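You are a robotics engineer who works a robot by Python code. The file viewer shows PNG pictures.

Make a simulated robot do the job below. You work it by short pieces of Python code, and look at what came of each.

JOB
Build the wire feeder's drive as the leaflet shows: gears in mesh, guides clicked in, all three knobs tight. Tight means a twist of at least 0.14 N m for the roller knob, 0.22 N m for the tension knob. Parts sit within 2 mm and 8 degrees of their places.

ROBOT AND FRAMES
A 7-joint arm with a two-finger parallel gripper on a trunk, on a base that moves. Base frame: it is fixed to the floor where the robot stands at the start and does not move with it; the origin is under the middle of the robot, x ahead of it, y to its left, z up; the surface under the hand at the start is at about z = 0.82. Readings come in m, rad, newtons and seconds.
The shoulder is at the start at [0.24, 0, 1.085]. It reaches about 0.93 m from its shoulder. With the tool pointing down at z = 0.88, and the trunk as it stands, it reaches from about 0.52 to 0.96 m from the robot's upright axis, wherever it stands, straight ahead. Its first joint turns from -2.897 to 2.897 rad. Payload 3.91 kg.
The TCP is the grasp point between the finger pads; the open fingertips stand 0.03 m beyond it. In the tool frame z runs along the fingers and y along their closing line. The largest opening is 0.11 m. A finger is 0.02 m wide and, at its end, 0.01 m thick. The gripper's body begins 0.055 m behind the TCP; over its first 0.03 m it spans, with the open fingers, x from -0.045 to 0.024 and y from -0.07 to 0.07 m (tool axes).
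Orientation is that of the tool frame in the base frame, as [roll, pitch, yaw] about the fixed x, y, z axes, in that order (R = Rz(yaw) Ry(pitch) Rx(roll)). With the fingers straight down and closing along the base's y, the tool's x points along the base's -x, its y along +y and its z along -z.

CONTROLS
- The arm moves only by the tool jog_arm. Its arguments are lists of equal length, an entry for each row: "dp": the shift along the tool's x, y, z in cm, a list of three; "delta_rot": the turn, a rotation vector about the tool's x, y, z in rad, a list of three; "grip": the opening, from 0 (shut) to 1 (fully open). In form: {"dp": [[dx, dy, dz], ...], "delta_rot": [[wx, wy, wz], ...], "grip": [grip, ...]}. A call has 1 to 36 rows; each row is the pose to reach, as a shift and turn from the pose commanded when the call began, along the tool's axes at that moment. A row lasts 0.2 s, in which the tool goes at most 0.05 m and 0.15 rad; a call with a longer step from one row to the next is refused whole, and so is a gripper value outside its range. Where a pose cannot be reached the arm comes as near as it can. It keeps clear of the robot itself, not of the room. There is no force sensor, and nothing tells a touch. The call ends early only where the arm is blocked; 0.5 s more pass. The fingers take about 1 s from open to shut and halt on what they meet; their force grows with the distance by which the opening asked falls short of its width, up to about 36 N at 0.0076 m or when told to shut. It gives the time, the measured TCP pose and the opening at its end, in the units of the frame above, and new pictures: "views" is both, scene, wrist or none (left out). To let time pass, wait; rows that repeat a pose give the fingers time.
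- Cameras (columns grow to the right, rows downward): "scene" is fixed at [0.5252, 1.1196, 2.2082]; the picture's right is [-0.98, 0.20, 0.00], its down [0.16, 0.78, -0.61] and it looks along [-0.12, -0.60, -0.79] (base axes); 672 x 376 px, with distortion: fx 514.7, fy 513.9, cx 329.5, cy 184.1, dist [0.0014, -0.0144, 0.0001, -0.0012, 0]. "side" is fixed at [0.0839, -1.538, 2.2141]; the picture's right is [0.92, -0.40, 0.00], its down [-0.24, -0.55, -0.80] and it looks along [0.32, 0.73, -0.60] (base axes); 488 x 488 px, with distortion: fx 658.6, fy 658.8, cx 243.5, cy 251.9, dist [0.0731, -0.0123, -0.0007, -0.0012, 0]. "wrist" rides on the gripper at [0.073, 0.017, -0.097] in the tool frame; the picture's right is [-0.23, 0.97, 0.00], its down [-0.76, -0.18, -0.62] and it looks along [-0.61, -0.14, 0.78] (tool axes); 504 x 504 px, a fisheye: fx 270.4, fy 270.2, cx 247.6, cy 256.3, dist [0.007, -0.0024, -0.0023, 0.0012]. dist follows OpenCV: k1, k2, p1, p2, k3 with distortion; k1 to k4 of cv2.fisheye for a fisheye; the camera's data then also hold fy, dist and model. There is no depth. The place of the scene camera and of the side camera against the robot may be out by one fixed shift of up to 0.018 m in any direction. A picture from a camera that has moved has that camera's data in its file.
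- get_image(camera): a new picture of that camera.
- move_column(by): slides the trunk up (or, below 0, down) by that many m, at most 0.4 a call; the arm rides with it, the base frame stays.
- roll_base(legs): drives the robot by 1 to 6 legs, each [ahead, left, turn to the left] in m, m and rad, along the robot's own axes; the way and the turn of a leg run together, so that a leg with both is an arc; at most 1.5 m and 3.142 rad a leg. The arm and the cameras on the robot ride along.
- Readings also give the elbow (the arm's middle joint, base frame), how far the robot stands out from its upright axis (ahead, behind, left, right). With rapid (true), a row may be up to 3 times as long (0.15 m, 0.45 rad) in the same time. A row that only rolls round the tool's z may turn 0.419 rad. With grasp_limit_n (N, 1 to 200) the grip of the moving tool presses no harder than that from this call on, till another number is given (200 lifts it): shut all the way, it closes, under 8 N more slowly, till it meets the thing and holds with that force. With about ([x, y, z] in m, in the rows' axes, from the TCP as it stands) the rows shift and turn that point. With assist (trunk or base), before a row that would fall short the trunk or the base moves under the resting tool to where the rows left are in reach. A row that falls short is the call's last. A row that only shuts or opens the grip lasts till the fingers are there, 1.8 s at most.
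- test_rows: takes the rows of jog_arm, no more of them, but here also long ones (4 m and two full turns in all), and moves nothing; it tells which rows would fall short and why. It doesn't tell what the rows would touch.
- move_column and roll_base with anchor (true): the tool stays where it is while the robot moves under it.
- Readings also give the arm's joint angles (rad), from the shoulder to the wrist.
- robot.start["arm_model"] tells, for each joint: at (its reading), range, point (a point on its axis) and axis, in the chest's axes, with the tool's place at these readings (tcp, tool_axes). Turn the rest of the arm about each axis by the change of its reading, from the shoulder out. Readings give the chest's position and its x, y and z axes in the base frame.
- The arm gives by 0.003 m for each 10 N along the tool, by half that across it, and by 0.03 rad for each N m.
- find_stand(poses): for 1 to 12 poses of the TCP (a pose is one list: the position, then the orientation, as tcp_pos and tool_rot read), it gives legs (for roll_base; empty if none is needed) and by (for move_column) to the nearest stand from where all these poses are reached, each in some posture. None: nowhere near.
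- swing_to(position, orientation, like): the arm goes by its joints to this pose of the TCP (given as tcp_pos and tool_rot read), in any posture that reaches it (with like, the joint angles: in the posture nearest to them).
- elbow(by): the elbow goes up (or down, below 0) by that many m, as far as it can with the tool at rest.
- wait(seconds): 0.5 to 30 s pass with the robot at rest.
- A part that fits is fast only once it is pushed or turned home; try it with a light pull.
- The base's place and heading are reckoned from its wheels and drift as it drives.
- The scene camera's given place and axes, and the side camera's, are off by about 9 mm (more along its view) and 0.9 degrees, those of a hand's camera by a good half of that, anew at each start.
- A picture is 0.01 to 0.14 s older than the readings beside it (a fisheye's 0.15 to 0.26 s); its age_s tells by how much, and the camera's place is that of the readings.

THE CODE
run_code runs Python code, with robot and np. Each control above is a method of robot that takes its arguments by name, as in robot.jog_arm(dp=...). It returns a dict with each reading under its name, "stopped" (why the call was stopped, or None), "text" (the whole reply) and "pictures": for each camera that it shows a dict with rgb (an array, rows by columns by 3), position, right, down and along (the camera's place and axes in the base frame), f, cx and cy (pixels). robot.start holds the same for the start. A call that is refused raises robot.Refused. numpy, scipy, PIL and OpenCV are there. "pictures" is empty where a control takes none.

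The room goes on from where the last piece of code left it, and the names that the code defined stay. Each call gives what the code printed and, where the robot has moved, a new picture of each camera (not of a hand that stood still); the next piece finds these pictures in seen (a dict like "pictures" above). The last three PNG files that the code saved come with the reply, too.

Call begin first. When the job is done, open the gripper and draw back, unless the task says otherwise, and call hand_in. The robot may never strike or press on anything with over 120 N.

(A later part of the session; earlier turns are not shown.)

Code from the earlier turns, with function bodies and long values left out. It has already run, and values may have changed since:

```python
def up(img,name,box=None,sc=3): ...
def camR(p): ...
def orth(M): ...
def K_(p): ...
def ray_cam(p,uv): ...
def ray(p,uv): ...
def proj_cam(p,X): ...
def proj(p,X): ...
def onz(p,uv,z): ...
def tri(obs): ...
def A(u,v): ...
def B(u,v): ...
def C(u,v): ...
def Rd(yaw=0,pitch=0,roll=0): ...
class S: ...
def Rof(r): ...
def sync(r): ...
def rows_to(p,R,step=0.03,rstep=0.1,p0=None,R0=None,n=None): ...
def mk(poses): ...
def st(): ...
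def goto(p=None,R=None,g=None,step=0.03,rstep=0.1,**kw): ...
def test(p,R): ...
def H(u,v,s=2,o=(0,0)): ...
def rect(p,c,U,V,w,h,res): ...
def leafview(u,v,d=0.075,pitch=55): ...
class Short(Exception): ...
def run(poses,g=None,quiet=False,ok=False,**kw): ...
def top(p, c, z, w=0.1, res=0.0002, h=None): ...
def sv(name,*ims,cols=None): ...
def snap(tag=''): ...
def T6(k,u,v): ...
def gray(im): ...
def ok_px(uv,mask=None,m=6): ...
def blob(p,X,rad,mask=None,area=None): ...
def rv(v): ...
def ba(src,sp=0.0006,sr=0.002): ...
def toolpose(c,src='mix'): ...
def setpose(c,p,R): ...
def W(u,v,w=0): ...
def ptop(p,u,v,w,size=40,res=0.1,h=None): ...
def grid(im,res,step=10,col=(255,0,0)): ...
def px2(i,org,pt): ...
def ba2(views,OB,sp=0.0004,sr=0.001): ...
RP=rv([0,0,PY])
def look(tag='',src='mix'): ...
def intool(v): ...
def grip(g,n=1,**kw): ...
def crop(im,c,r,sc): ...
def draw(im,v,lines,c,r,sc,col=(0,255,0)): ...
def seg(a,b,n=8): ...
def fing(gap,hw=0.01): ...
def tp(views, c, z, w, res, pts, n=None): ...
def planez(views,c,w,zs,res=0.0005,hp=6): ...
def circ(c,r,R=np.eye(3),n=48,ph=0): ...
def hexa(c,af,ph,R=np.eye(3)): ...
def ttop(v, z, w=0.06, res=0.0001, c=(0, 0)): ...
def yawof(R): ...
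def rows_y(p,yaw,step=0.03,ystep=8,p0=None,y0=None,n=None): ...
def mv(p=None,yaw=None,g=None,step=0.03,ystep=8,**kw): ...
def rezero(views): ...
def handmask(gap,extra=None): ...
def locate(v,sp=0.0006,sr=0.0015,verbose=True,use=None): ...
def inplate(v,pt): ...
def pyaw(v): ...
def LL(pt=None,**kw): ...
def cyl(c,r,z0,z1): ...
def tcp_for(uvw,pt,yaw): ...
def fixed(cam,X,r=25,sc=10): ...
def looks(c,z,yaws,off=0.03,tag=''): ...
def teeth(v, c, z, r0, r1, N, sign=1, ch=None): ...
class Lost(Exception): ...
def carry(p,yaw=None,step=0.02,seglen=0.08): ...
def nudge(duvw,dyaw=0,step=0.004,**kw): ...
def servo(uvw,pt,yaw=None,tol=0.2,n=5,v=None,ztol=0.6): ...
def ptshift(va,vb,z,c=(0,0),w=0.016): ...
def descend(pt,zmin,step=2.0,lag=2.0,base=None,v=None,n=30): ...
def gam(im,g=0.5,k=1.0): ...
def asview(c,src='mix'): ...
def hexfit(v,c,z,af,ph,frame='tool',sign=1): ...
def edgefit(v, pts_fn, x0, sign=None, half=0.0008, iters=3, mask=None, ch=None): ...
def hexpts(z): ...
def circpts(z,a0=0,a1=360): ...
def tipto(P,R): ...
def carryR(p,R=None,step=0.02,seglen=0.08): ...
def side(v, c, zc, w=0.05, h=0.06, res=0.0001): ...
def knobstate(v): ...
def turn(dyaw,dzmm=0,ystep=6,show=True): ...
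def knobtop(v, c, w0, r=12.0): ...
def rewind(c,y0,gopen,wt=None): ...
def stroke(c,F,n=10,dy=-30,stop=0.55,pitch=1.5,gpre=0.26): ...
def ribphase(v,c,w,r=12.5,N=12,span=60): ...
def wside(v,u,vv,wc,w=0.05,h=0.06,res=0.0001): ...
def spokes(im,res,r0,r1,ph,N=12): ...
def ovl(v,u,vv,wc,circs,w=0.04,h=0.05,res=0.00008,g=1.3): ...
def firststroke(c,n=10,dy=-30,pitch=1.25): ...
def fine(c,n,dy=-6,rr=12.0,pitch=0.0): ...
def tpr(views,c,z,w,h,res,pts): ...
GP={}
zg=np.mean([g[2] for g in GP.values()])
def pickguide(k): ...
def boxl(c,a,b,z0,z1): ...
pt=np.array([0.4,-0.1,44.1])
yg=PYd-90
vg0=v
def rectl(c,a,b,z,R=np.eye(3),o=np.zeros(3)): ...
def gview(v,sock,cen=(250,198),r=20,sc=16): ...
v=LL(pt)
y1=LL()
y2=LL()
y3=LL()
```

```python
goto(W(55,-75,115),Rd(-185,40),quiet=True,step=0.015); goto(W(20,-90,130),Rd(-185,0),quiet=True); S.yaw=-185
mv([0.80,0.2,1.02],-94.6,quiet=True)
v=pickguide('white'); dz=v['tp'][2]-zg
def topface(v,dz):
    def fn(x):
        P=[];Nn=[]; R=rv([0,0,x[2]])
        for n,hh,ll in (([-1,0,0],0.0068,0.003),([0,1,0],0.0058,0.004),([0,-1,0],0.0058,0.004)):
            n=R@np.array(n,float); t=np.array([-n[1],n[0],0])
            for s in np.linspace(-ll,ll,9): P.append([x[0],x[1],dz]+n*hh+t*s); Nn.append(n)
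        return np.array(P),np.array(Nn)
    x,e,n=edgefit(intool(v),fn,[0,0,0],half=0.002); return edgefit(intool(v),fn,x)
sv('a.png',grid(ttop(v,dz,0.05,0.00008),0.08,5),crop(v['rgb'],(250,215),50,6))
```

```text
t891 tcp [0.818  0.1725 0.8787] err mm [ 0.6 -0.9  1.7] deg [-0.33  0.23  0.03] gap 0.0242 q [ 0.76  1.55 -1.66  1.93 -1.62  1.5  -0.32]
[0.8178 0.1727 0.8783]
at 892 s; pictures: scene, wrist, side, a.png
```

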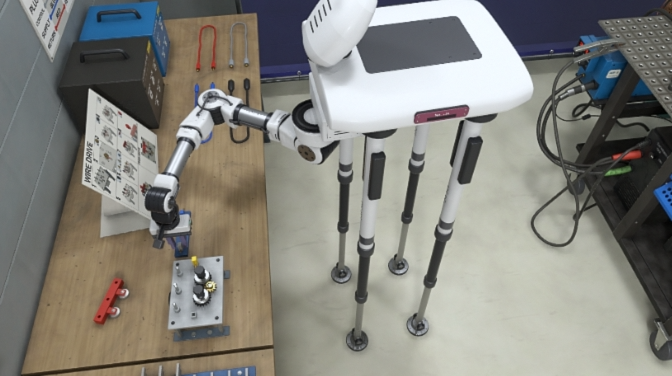

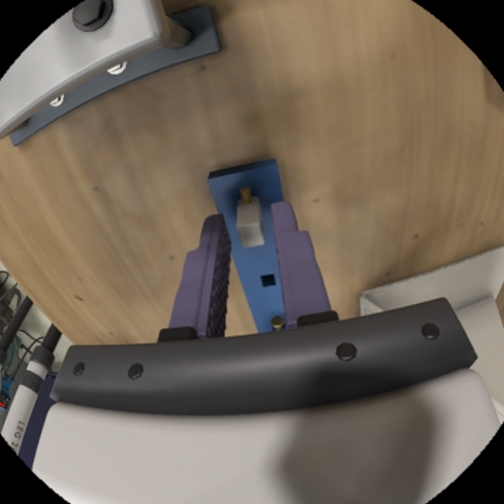

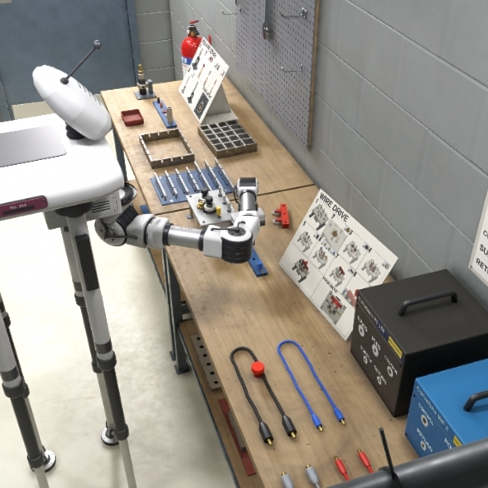

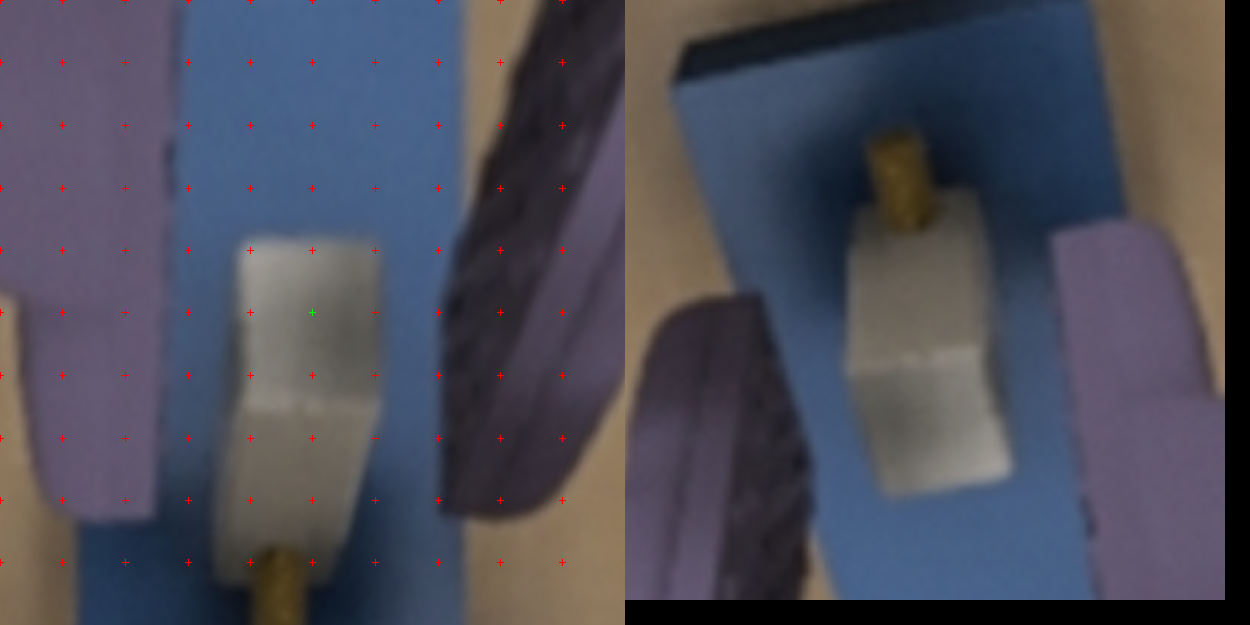

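```python
grip(0.15,quiet=True); grip(0.0); v0=look(); dz=v0['tp'][2]-zg; print(dz)
carry(S.p+[0,0,0.014],step=0.002); v1=look()
carry(S.p+[0,0,0.02],step=0.005); v2=look()
sv('a.png',*[grid(ttop(w,dz,0.05,0.0001,(0.008,0)),0.1,5) for w in (v0,v1,v2)])
pt=np.array([0.15,-0.25,dz*1000+28]); S.held=[np.array([[x,y,z] for x in (-0.017,0.017) for y in (-0.006,0.006) for z in (0.016,0.056)])]
carry([0.80,0.19,1.045],yg,step=0.012,seglen=0.04)
carry(tcp_for((2,0,85),pt,yg)); v=LL(pt)
```

```text
t893 tcp [0.8179 0.1725 0.8789] err mm [ 0.5 -0.9  1.9] deg [-0.33  0.23  0.03] gap 0.0111 q [ 0.76  1.55 -1.66  1.93 -1.62  1.5  -0.32]
0.01737301657329715
t896 tcp [0.8183 0.1737 0.8911] err mm [0.9 0.3 0.1] deg [-0.34  0.12  0.03] gap 0.0111 q [ 0.77  1.52 -1.64  1.93 -1.64  1.53 -0.32]
t897 tcp [0.8169 0.1731 0.9131] err mm [-0.5 -0.3  2.1] deg [-0.34  0.12  0.03] gap 0.0111 q [ 0.77  1.55 -1.6   1.94 -1.6   1.56 -0.32]
t902 tcp [0.7999 0.1901 1.0458] err mm [-0.1  0.1  0.8] deg [-0.33  0.23 -0.05] gap 0.0111 q [ 0.74  1.72 -1.37  1.93 -1.35  1.71 -0.27]
t905 tcp [0.7637 0.37   1.0401] err mm [ 0.2 -0.6  0.3] deg [-0.23  0.05 -0.16] gap 0.0111 q [ 0.28  1.76 -1.44  1.78 -1.36  1.66  0.02]
  loc [1, 2, 3, 4, 5] res px 0.3 true-cmd [-0.12  0.17 -0.23] [-0.18  0.18 -0.08]
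  part at [ 1.73  0.01 84.77] yaw -90.08 tilt [-0.18 -0.18]
at 906 s; pictures: scene, wrist, side, a.png
```

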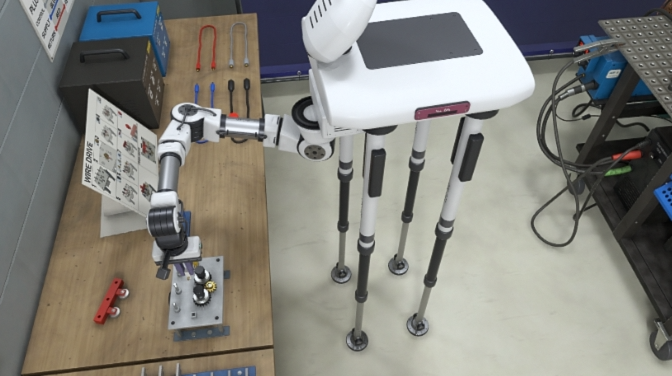

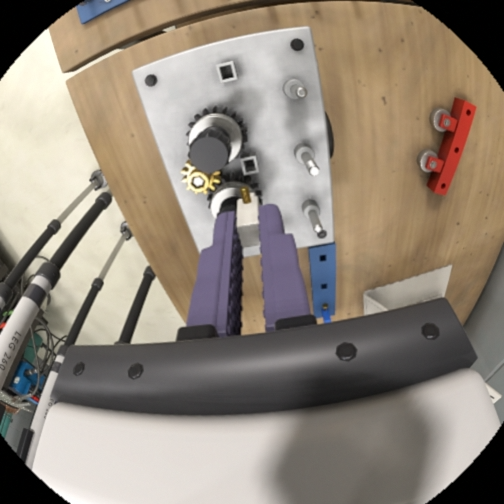

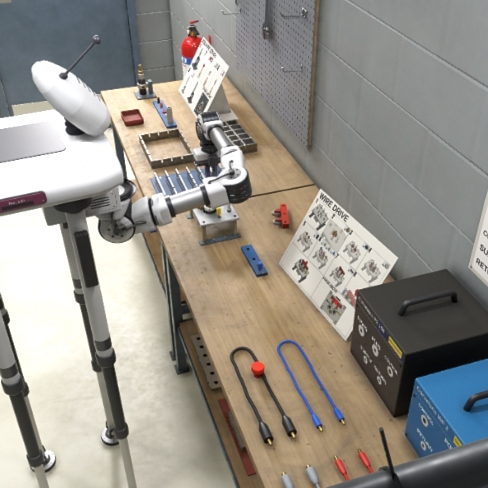

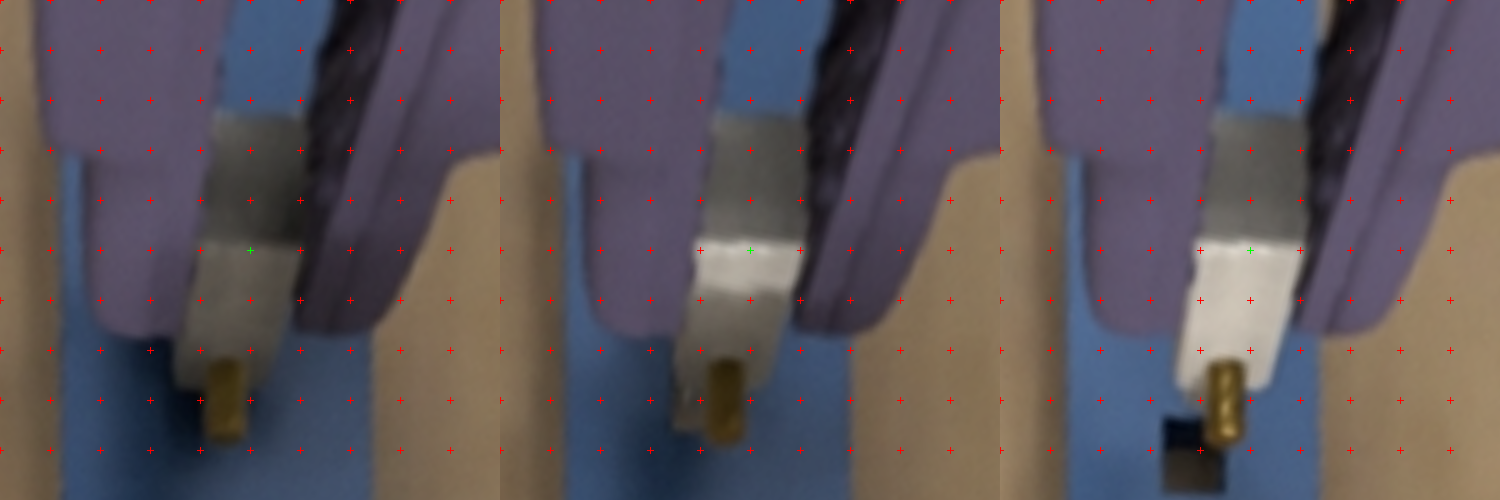

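```python
import inspect
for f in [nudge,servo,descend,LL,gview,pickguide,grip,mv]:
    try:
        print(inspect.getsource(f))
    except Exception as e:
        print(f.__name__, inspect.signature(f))
print(pt, S.p, S.yaw, S.g, S.use)
```

```text
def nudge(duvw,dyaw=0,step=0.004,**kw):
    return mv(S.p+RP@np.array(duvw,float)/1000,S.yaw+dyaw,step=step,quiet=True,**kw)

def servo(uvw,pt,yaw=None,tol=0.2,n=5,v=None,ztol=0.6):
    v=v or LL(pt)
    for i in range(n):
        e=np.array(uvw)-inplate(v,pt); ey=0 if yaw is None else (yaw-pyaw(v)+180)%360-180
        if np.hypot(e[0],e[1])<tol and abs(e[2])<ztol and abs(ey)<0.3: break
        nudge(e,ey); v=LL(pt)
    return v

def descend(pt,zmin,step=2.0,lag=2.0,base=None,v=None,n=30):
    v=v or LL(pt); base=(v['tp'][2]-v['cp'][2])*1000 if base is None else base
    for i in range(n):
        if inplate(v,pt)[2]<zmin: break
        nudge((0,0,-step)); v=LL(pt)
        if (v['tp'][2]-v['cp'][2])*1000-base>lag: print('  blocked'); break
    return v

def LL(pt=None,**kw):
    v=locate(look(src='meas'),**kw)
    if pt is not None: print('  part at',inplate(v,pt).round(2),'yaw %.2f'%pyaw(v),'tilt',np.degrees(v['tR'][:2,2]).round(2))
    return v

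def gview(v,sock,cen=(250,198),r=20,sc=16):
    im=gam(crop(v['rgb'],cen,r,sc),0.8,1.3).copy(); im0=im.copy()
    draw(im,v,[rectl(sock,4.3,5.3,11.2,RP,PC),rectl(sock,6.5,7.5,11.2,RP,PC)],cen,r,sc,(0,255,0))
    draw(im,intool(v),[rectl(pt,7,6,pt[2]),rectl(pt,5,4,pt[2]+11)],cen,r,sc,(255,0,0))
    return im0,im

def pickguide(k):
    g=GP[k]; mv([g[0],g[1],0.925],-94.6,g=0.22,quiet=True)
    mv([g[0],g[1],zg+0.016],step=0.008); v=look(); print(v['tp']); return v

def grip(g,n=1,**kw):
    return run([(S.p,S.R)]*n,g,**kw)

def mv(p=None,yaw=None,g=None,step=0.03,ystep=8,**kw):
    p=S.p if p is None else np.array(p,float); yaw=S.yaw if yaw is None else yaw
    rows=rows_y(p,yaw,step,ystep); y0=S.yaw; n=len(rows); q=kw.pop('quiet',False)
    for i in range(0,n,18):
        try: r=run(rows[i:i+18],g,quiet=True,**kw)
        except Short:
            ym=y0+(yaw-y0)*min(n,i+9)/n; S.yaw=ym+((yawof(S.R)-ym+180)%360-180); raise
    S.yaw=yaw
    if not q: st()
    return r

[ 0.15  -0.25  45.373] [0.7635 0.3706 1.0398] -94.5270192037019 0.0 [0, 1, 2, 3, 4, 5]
at 906 s; pictures: none, as the robot has not moved
```

```python
v=LL(pt)
e=np.array([2,0,45])-inplate(v,pt); nudge(e,step=0.012); v=LL(pt)
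e=np.array([2,0,29])-inplate(v,pt); nudge(e,step=0.006); 
v=servo((2,0,26),pt,-90,tol=0.4)
a,b=gview(v,(2,0))
sv('a',a,b)
```

```text
loc [1, 2, 3, 4, 5] res px 0.32 true-cmd [-0.12 -0.04 -0.27] [-0.18  0.19 -0.07]
  part at [ 1.74 -0.2  84.73] yaw -90.07 tilt [-0.19 -0.18]
  loc [1, 2, 4] res px 0.36 true-cmd [ 0.54  0.02 -0.02] [-0.21  0.2  -0.08]
  part at [ 2.66  0.09 45.25] yaw -90.08 tilt [-0.2  -0.21]
  loc [1, 2, 4] res px 0.29 true-cmd [-0.05 -0.81 -0.32] [-0.19  0.24 -0.11]
  part at [ 1.44 -0.86 28.7 ] yaw -90.11 tilt [-0.24 -0.19]
  loc [1, 2, 4] res px 0.26 true-cmd [ 0.26 -0.28 -0.04] [-0.18  0.27 -0.21]
  part at [ 2.24  0.56 26.28] yaw -90.10 tilt [-0.27 -0.18]
  loc [1, 2, 4] res px 0.29 true-cmd [0.58 0.25 0.29] [-0.17  0.27 -0.31]
  part at [ 2.28  0.55 26.33] yaw -90.10 tilt [-0.27 -0.17]
  loc [1, 2, 4] res px 0.25 true-cmd [-0.23  0.06  0.57] [-0.22  0.26  0.12]
  part at [ 1.21 -0.29 26.28] yaw -89.57 tilt [-0.26 -0.22]
  loc [1, 2, 4] res px 0.24 true-cmd [ 0.05 -0.3   1.  ] [-0.31  0.3   0.04]
  part at [ 2.28 -0.4  26.43] yaw -90.08 tilt [-0.3  -0.31]
  loc [1, 2, 4] res px 0.25 true-cmd [ 0.27 -0.82  0.14] [-0.22  0.32 -0.04]
  part at [ 2.24 -0.43 25.14] yaw -90.08 tilt [-0.32 -0.22]
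Traceback (most recent call last):
  File "code95", line 6, in <module>
    sv('a',a,b)
    ~~^^^^^^^^^
  File "code9", line 26, in sv
    Image.fromarray(out).save(name)
    ~~~~~~~~~~~~~~~~~~~~~~~~~^^^^^^
ValueError: unknown file extension:
at 914 s; pictures: scene, wrist, side
```

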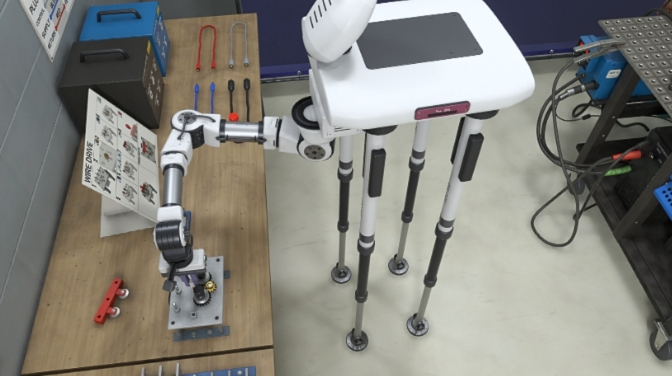

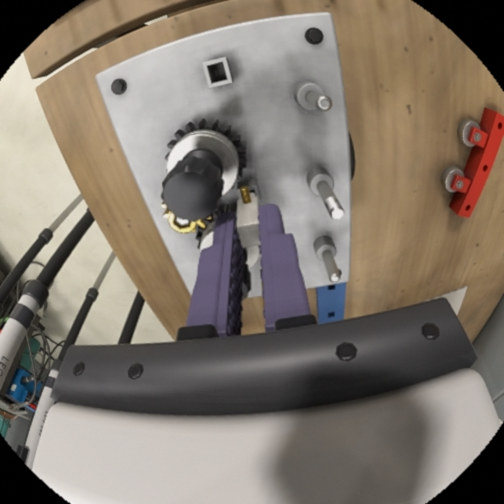

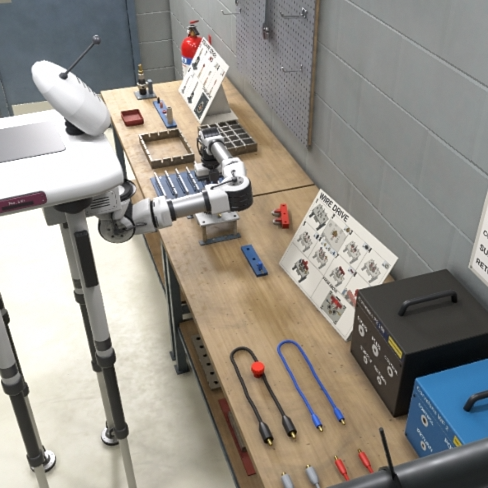

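```python
sv('a.png',a,b)
```

```text
at 914 s; pictures: a.png
```

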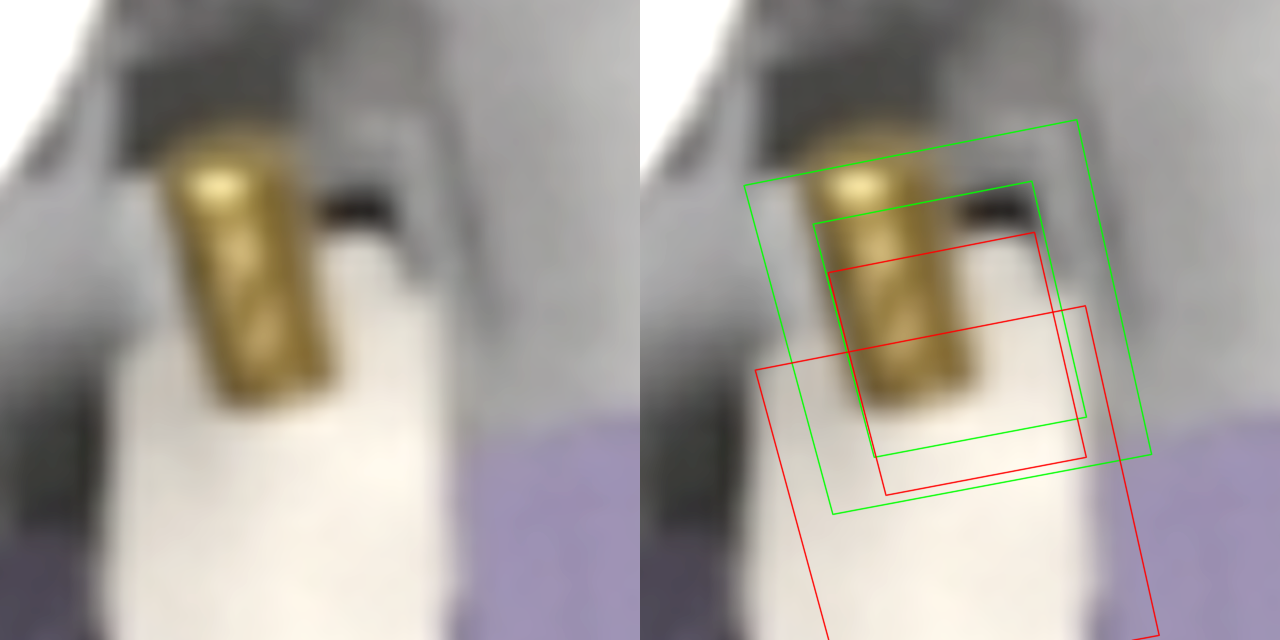

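```python
nudge((-0.1,0.35,0)); 
v=descend(pt,16.5,step=1.2,lag=2.0,base=0.2)
a,b=gview(v,(2,0)); sv('a.png',a,b)
```

```text
loc [1, 2, 4] res px 0.27 true-cmd [ 0.5  -0.18  0.24] [-0.27  0.27 -0.05]
  part at [ 2.36  0.53 25.24] yaw -90.08 tilt [-0.27 -0.27]
  loc [1, 2, 4] res px 0.28 true-cmd [ 0.44 -0.21  0.26] [-0.23  0.28 -0.05]
  part at [ 2.3   0.53 24.06] yaw -90.09 tilt [-0.28 -0.23]
  loc [1, 2, 4] res px 0.26 true-cmd [ 0.25 -1.26  0.41] [-0.2   0.27 -0.04]
  part at [ 2.19 -0.51 23.  ] yaw -90.08 tilt [-0.27 -0.2 ]
  loc [1, 2, 4] res px 0.3 true-cmd [ 0.21 -0.93  0.94] [-0.21  0.25 -0.05]
  part at [ 2.15 -0.19 22.34] yaw -90.09 tilt [-0.25 -0.21]
  loc [1, 2, 4] res px 0.3 true-cmd [ 0.19 -0.79  0.29] [-0.21  0.27 -0.06]
  part at [ 2.1  -0.05 20.49] yaw -90.10 tilt [-0.27 -0.21]
  loc [1, 2, 4] res px 0.26 true-cmd [ 0.28 -0.75  0.36] [-0.25  0.3  -0.05]
  part at [ 2.16 -0.03 19.36] yaw -90.09 tilt [-0.3  -0.25]
  loc [1, 2, 4] res px 0.27 true-cmd [ 0.21 -0.69  0.54] [-0.28  0.28 -0.05]
  part at [ 2.1  -0.01 18.33] yaw -90.09 tilt [-0.28 -0.28]
  loc [1, 2, 4] res px 0.28 true-cmd [ 0.19 -0.71  0.67] [-0.27  0.29 -0.05]
  part at [ 2.08 -0.02 17.27] yaw -90.09 tilt [-0.29 -0.27]
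  loc [1, 2, 4] res px 0.3 true-cmd [ 0.41 -0.77  0.4 ] [-0.24  0.3  -0.05]
  part at [ 2.29 -0.04 15.8 ] yaw -90.09 tilt [-0.3  -0.24]
at 923 s; pictures: scene, wrist, side, a.png
```

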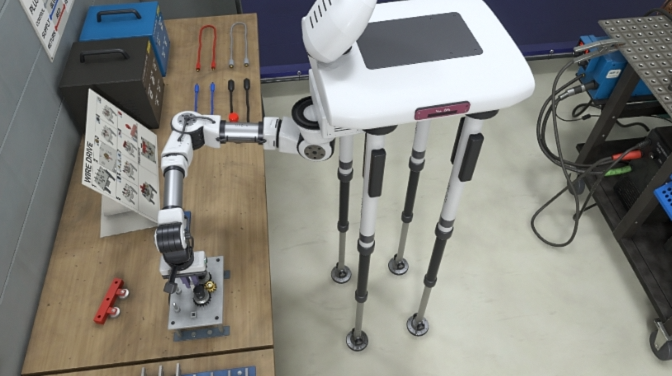

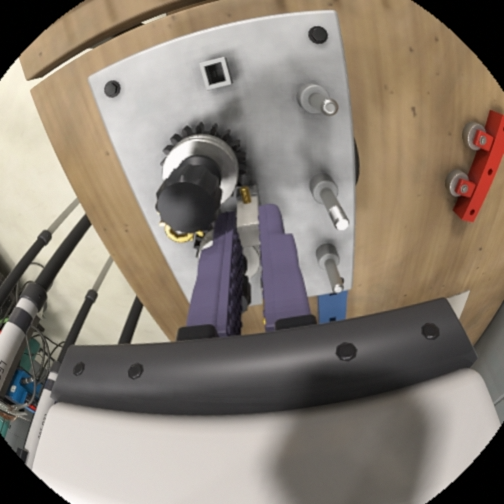

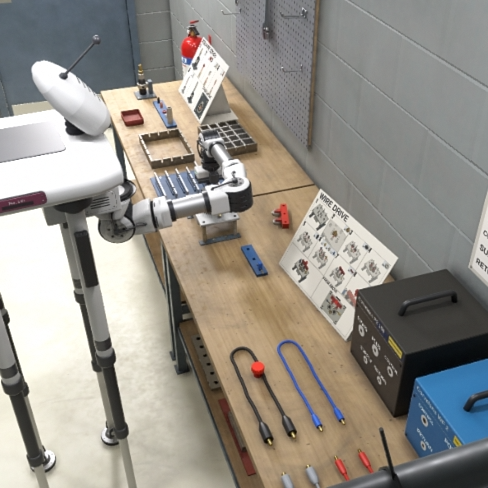

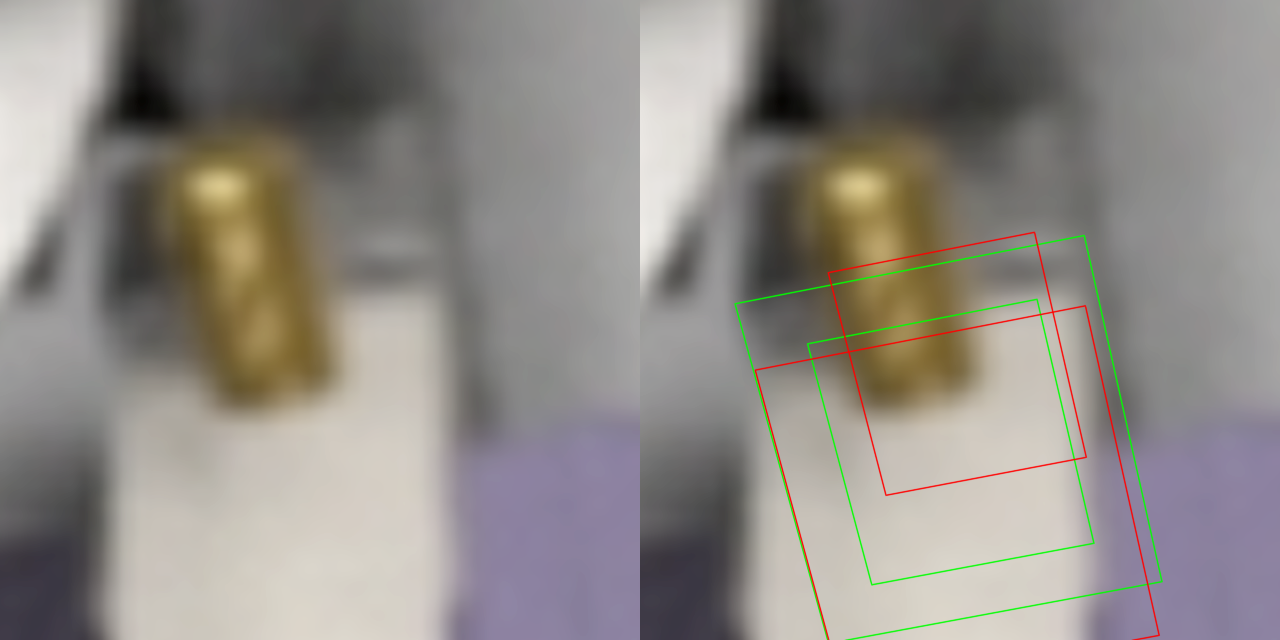

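```python
import io,contextlib
def QL(pt):
    with contextlib.redirect_stdout(io.StringIO()): v=LL(pt)
    return v
log=[]
for i in range(16):
    nudge((0,0,-0.5)); v=QL(pt)
    lag=(v['tp'][2]-v['cp'][2])*1000
    log.append((inplate(v,pt)[2],lag)); print(i,inplate(v,pt).round(2),'lag %.2f'%lag,'tilt',np.degrees(v['tR'][:2,2]).round(2))
    if lag>6.5: break
a,b=gview(v,(2,0)); sv('a.png',a,b)
```

```text
0 [ 2.29 -0.04 15.84] lag 0.94 tilt [-0.3  -0.24]
1 [ 2.22 -0.04 14.72] lag 0.32 tilt [-0.27 -0.23]
2 [ 2.    0.07 14.38] lag 0.49 tilt [-0.03  0.  ]
3 [ 2.01  0.07 14.34] lag 0.95 tilt [-0.09  0.01]
4 [ 1.98  0.08 14.43] lag 1.54 tilt [-0.04 -0.06]
5 [ 1.98  0.07 14.44] lag 2.05 tilt [-0.04 -0.06]
6 [ 1.97  0.07 14.44] lag 2.54 tilt [-0.03 -0.06]
7 [ 1.97  0.06 14.44] lag 3.05 tilt [-0.04 -0.06]
8 [ 1.97  0.06 14.46] lag 3.57 tilt [-0.03 -0.06]
9 [ 1.97  0.06 14.43] lag 4.04 tilt [-0.03 -0.06]
10 [ 1.97  0.06 14.43] lag 4.53 tilt [-0.03 -0.06]
11 [ 1.98  0.05 14.42] lag 5.02 tilt [-0.03 -0.07]
12 [ 2.02  0.05 14.25] lag 5.36 tilt [-0.07 -0.02]
13 [ 2.    0.03 14.26] lag 5.86 tilt [-0.    0.06]
14 [ 2.01  0.03 14.25] lag 6.36 tilt [0.01 0.08]
15 [ 2.04  0.04 14.33] lag 6.93 tilt [-0.01  0.03]
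at 937 s; pictures: scene, wrist, side, a.png
```

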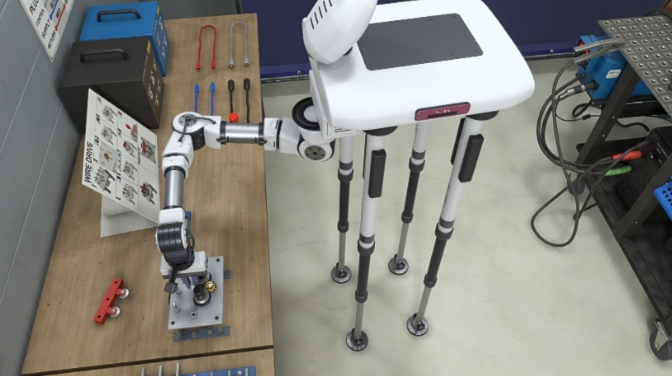

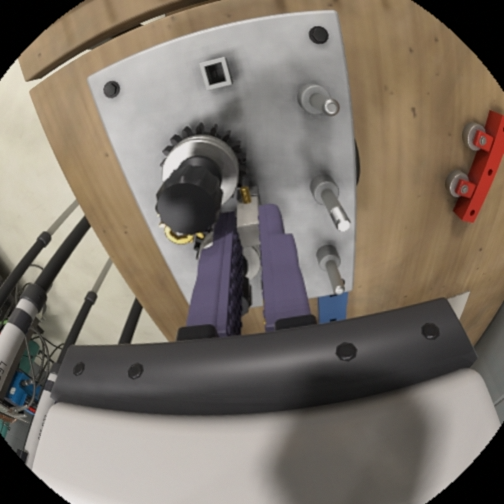

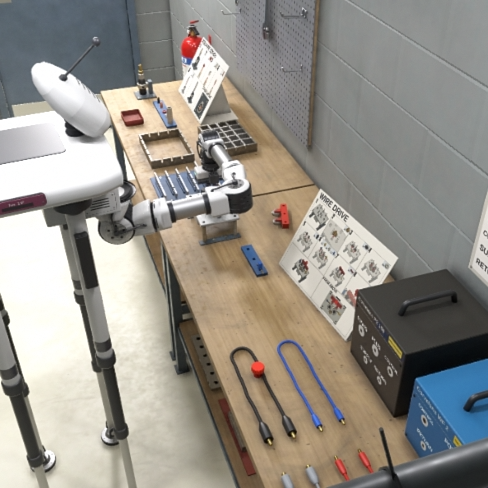

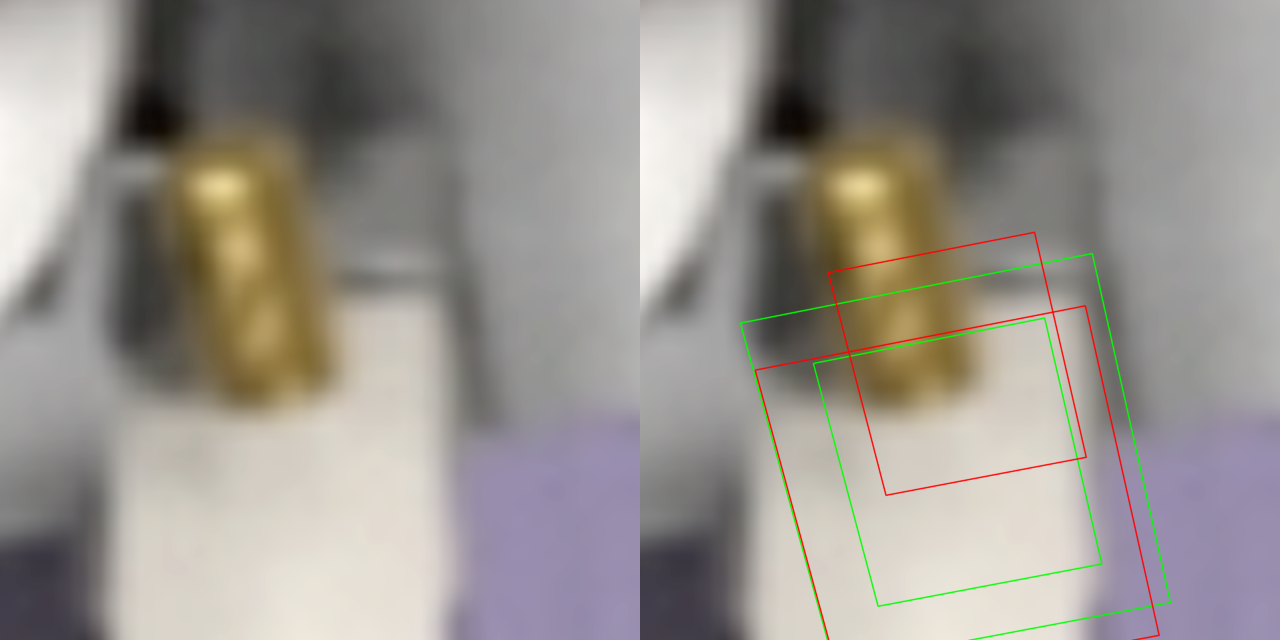

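```python
a0=a
for i in range(7):
    nudge((0,0,-1.0)); v=QL(pt)
    lag=(v['tp'][2]-v['cp'][2])*1000
    print(i,inplate(v,pt).round(2),'lag %.2f'%lag,'tilt',np.degrees(v['tR'][:2,2]).round(2))
    if lag>12.5 or inplate(v,pt)[2]<13.3: break
a,b=gview(v,(2,0)); sv('a.png',a0,a)
```

```text
0 [ 2.04  0.05 14.3 ] lag 7.91 tilt [-0.    0.04]
1 [ 2.    0.05 14.27] lag 8.87 tilt [0.05 0.1 ]
2 [ 2.03  0.05 14.32] lag 9.92 tilt [0.04 0.08]
3 [ 2.02  0.05 14.3 ] lag 10.90 tilt [0.12 0.08]
4 [ 2.04  0.07 14.31] lag 11.92 tilt [0.14 0.09]
5 [ 2.05  0.07 14.3 ] lag 12.90 tilt [0.1  0.12]
at 942 s; pictures: scene, wrist, side, a.png
```

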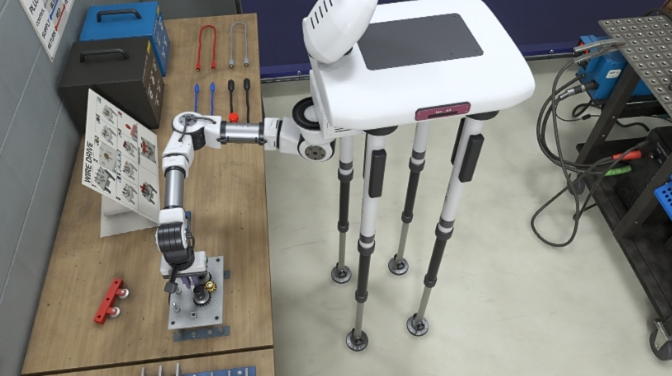

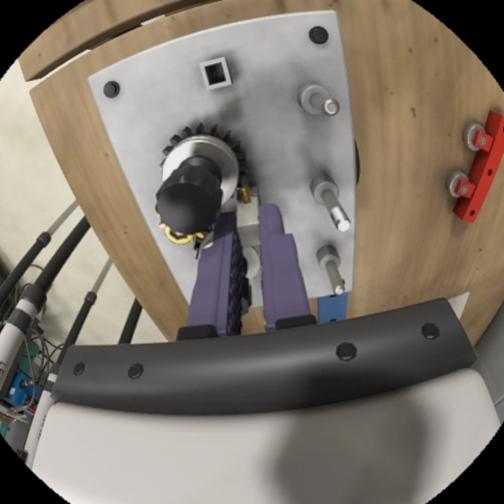

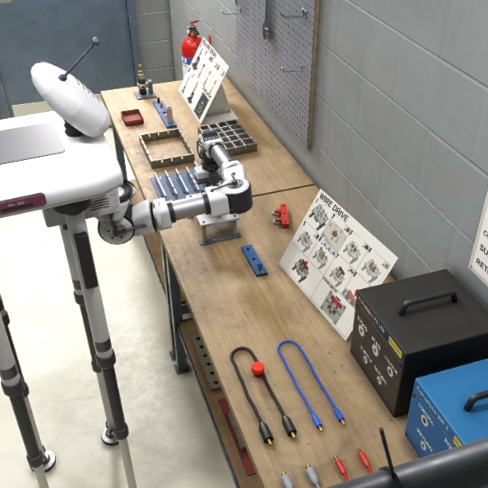

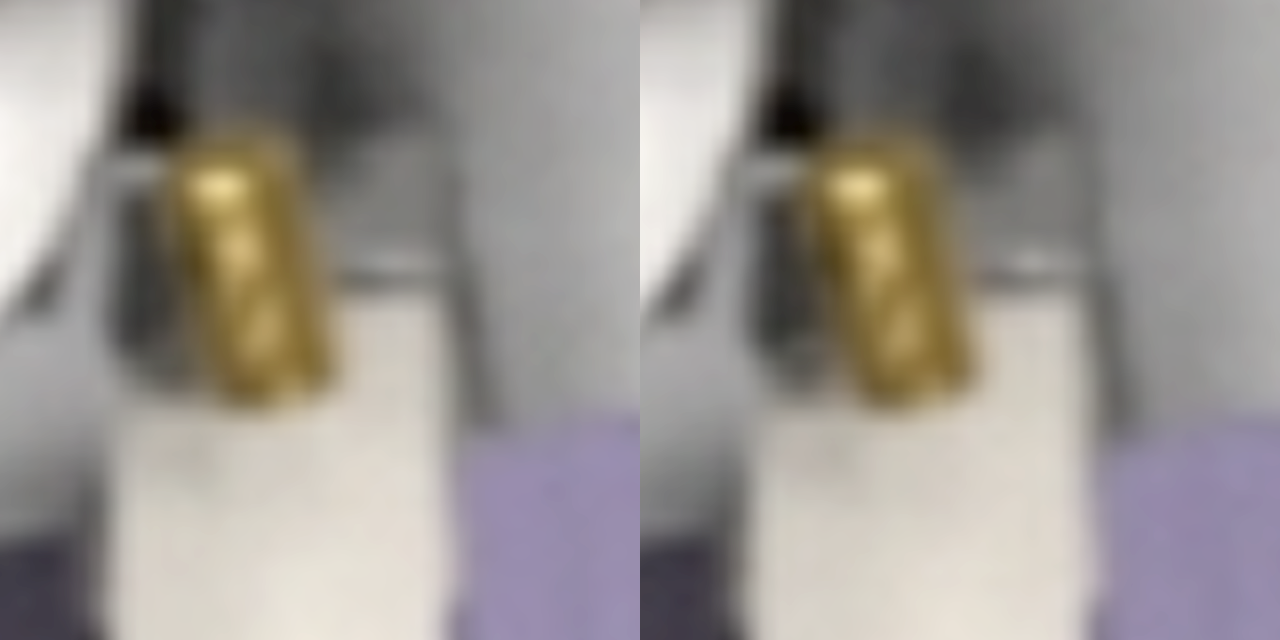

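```python
nudge((0,0,12.4)); v=QL(pt); print(inplate(v,pt).round(2),'lag %.2f'%((v['tp'][2]-v['cp'][2])*1000))
for i in range(4):
    nudge((0,0,0.8)); v=QL(pt)
    lag=(v['tp'][2]-v['cp'][2])*1000
    print(i,inplate(v,pt).round(2),'lag %.2f'%lag,'tilt',np.degrees(v['tR'][:2,2]).round(2))
    if inplate(v,pt)[2]>15.3: break
a,b=gview(v,(2,0)); sv('a.png',a0,a)
```

```text
[ 2.05  0.08 14.42] lag 0.62
0 [ 2.01  0.07 14.37] lag -0.22 tilt [-0.1   0.06]
1 [ 2.03  0.07 14.35] lag -1.05 tilt [-0.16  0.06]
2 [ 2.03  0.05 14.32] lag -1.88 tilt [-0.18  0.06]
3 [ 2.    0.06 14.37] lag -2.63 tilt [-0.2   0.07]
at 947 s; pictures: scene, wrist, side, a.png
```

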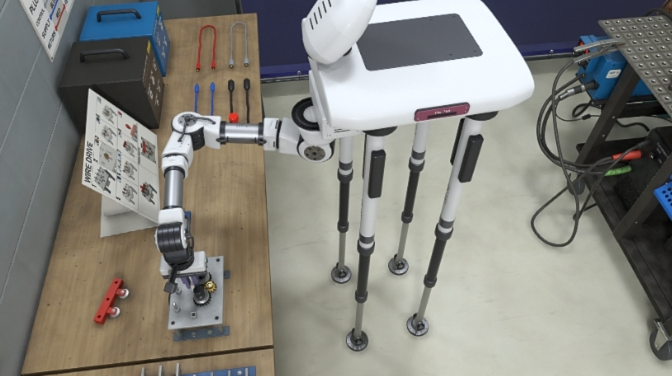

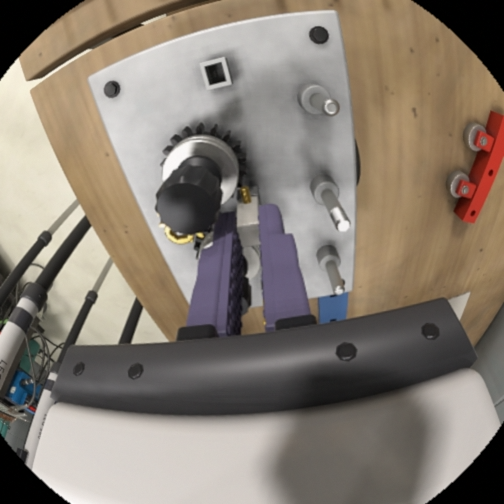

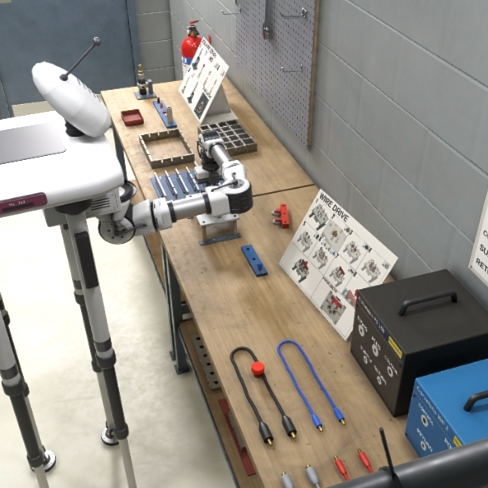

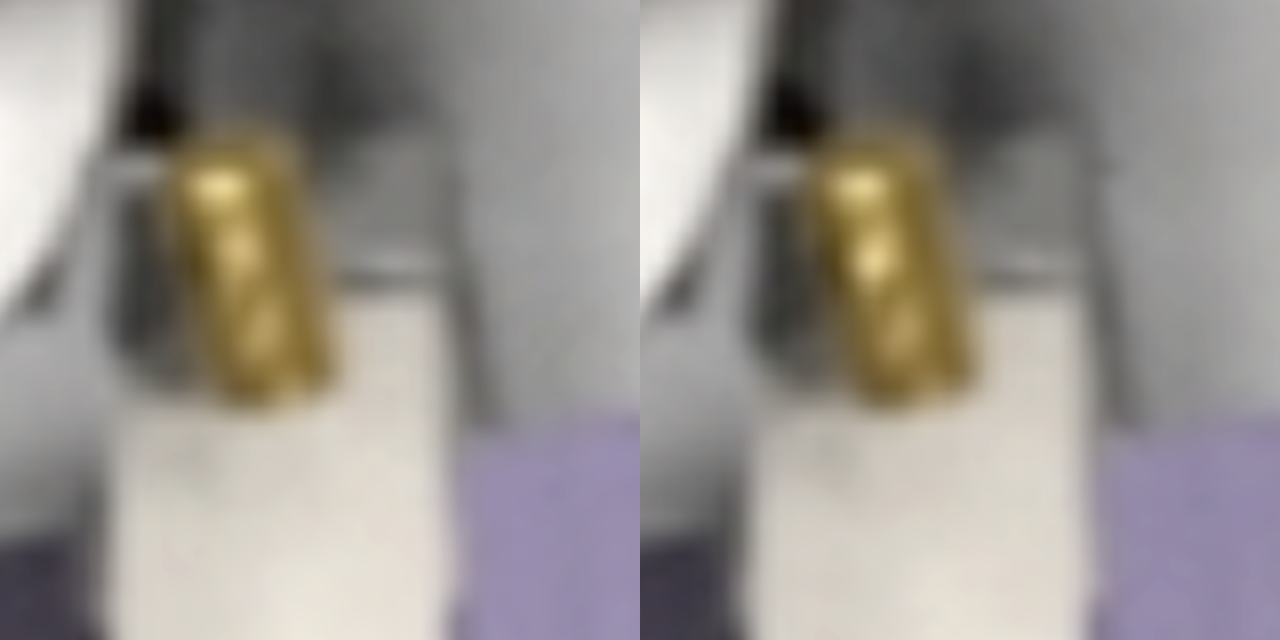

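```python
nudge((0,0,-2.8)); grip(0.17,quiet=True); 
nudge((0,0,20),step=0.006); nudge((0,0,45),step=0.015)
S.use=[0,1,2,3,4]
v=LL(); sv('a.png',up(crop(v['rgb'],(250,200),125,1),3) if False else crop(v['rgb'],(250,200),125,4))
print(GP, zg)
```

```text
loc [1, 2, 3, 4] res px 0.4 true-cmd [ 0.92 -0.82  1.41] [ 0.11  0.02 -0.05]
{'white': array([0.8174, 0.1734, 0.8608]), 'yellow': array([0.8125, 0.1118, 0.8612]), 'blue': array([0.8077, 0.0506, 0.8609])} 0.8609540118619075
at 951 s; pictures: scene, wrist, side, a.png
```

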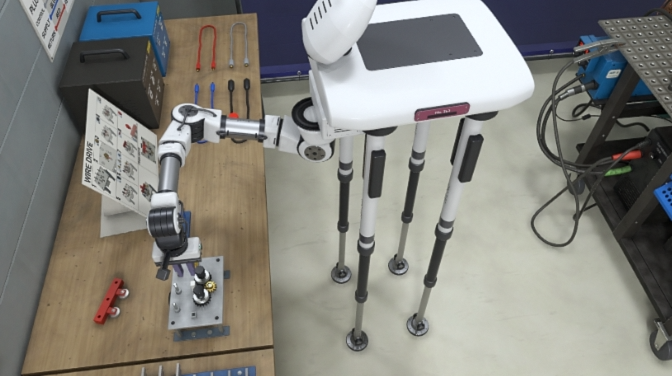

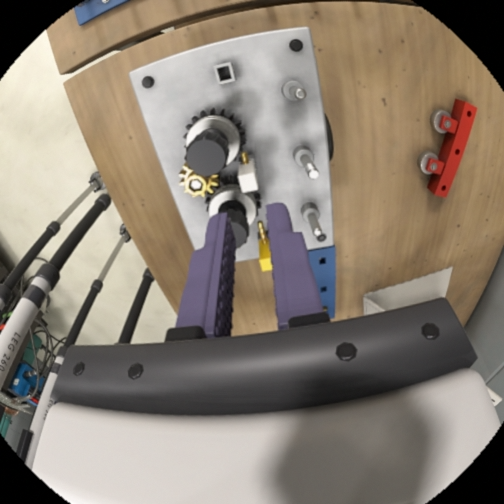

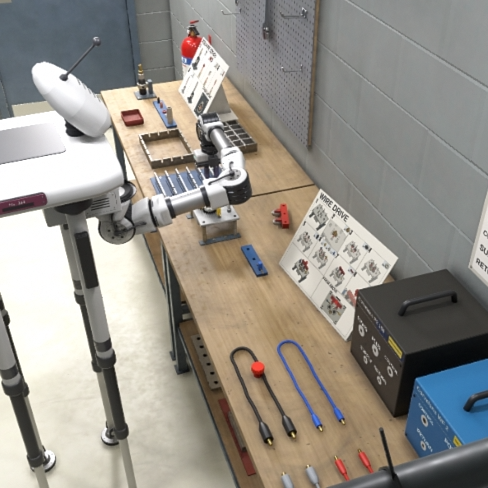

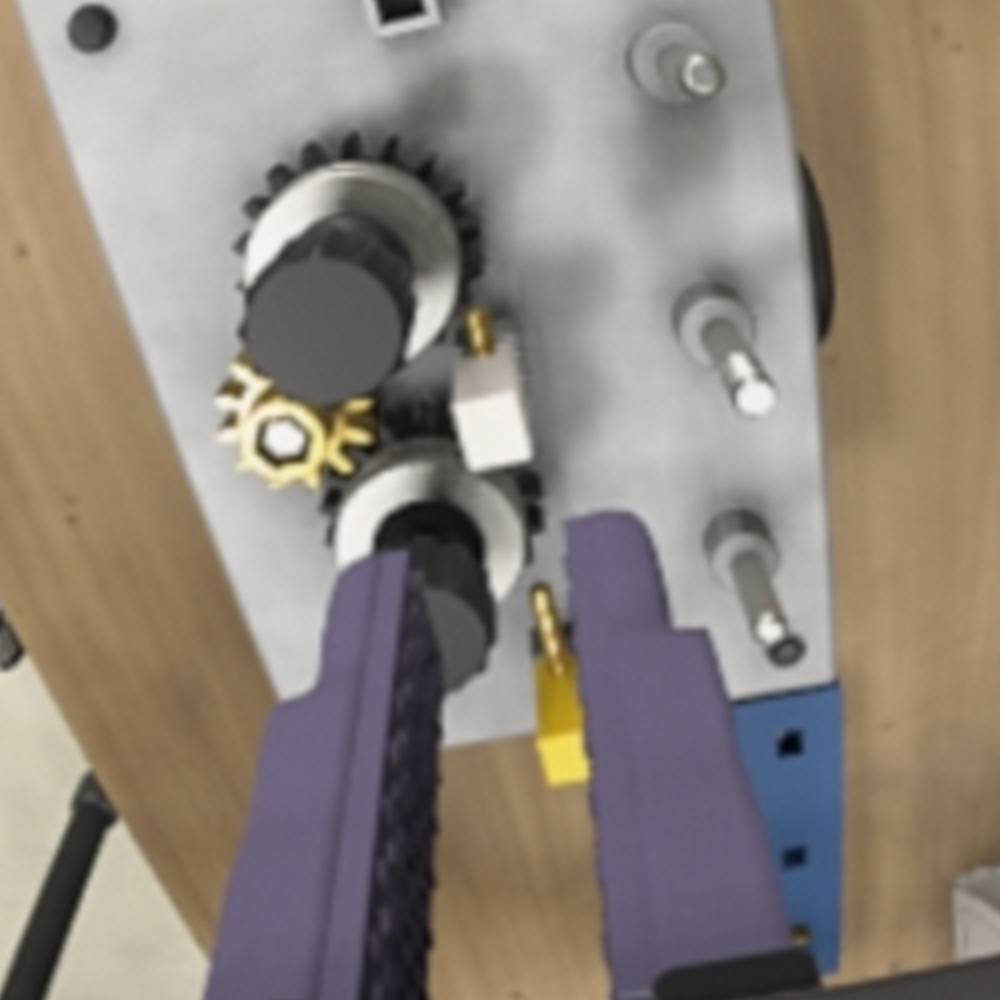

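```python
g=GP['blue']
mv([g[0]-0.01,g[1]+0.03,S.p[2]],-94.6,quiet=True)
mv([g[0],g[1],0.97],-94.6,g=0.22,quiet=True)
v=pickguide('blue')
vb0=v
sv('a.png',crop(v['rgb'],(255,200),60,8))
```

```text
t957 tcp [0.8071 0.0492 0.8797] err mm [-0.6 -1.4  2.7] deg [0.12 0.08 0.03] gap 0.0237 q [ 1.07  1.54 -1.68  1.99 -1.64  1.49 -0.56]
[0.8073 0.0498 0.8791]
at 958 s; pictures: scene, wrist, side, a.png
```

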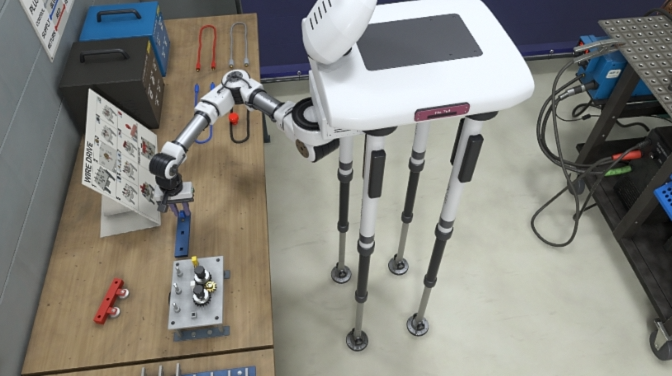

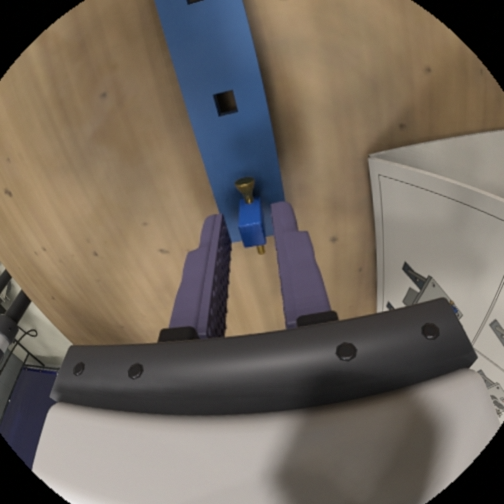

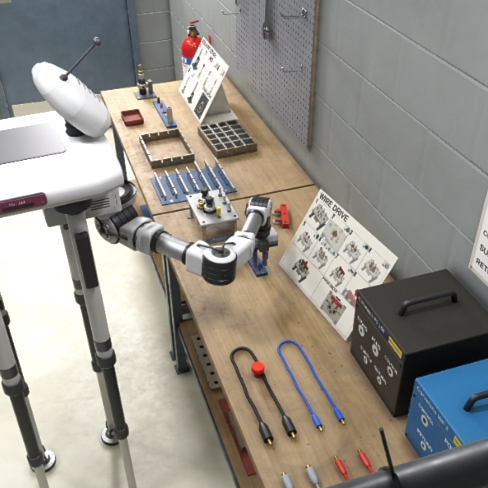

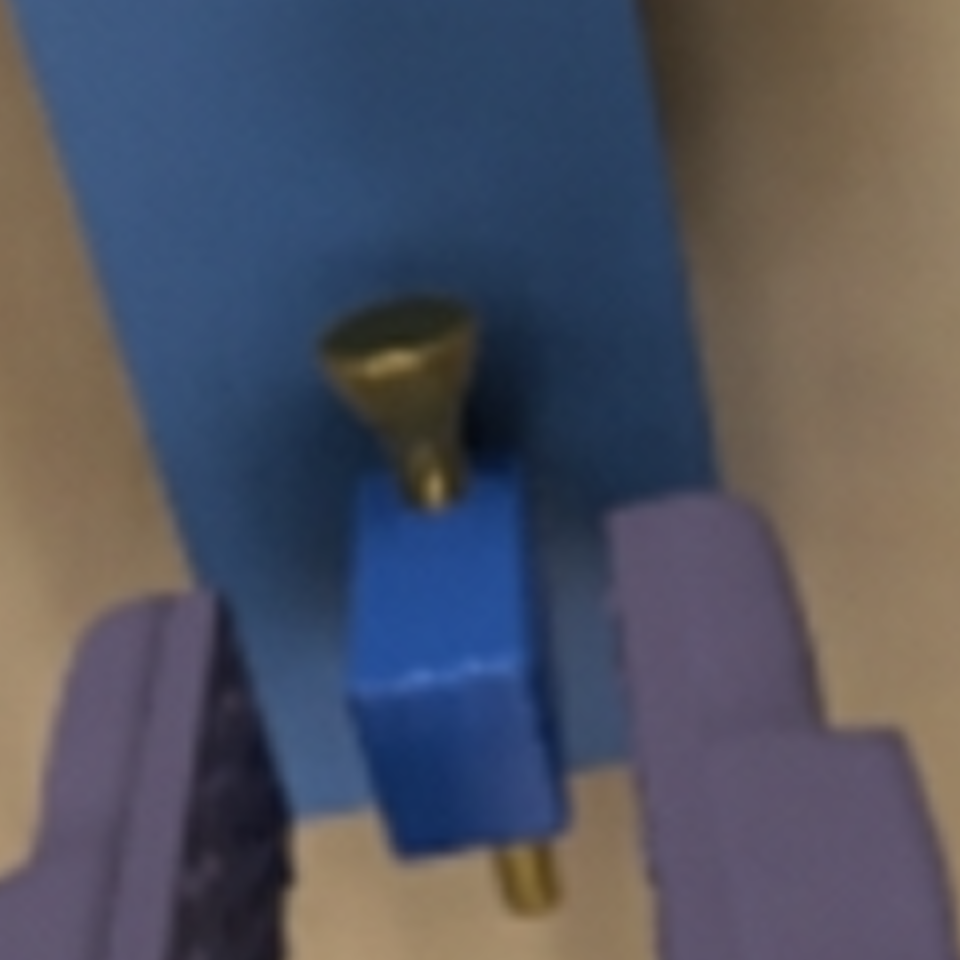

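```python
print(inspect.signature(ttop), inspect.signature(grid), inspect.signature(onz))
cs=[(255+(x-480)/8,200+(y-480)/8) for x,y in [(352,692),(522,657),(568,830),(398,860)]]
P=np.array([onz(v,c,zg) for c in cs]); print(P, P.mean(0))
print(((P.mean(0)-v['tp'])@v['tR']*1000).round(2))
print((((P-v['tp'])@v['tR'])*1000).round(2))
```

```text
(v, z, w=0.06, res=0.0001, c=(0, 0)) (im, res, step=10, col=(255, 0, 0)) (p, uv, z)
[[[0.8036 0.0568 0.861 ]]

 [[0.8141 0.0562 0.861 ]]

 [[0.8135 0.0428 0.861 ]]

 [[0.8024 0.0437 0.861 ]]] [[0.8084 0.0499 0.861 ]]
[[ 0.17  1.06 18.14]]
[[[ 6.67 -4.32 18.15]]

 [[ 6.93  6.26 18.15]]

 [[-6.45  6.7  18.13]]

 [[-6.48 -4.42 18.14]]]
at 958 s; pictures: none, as the robot has not moved
```

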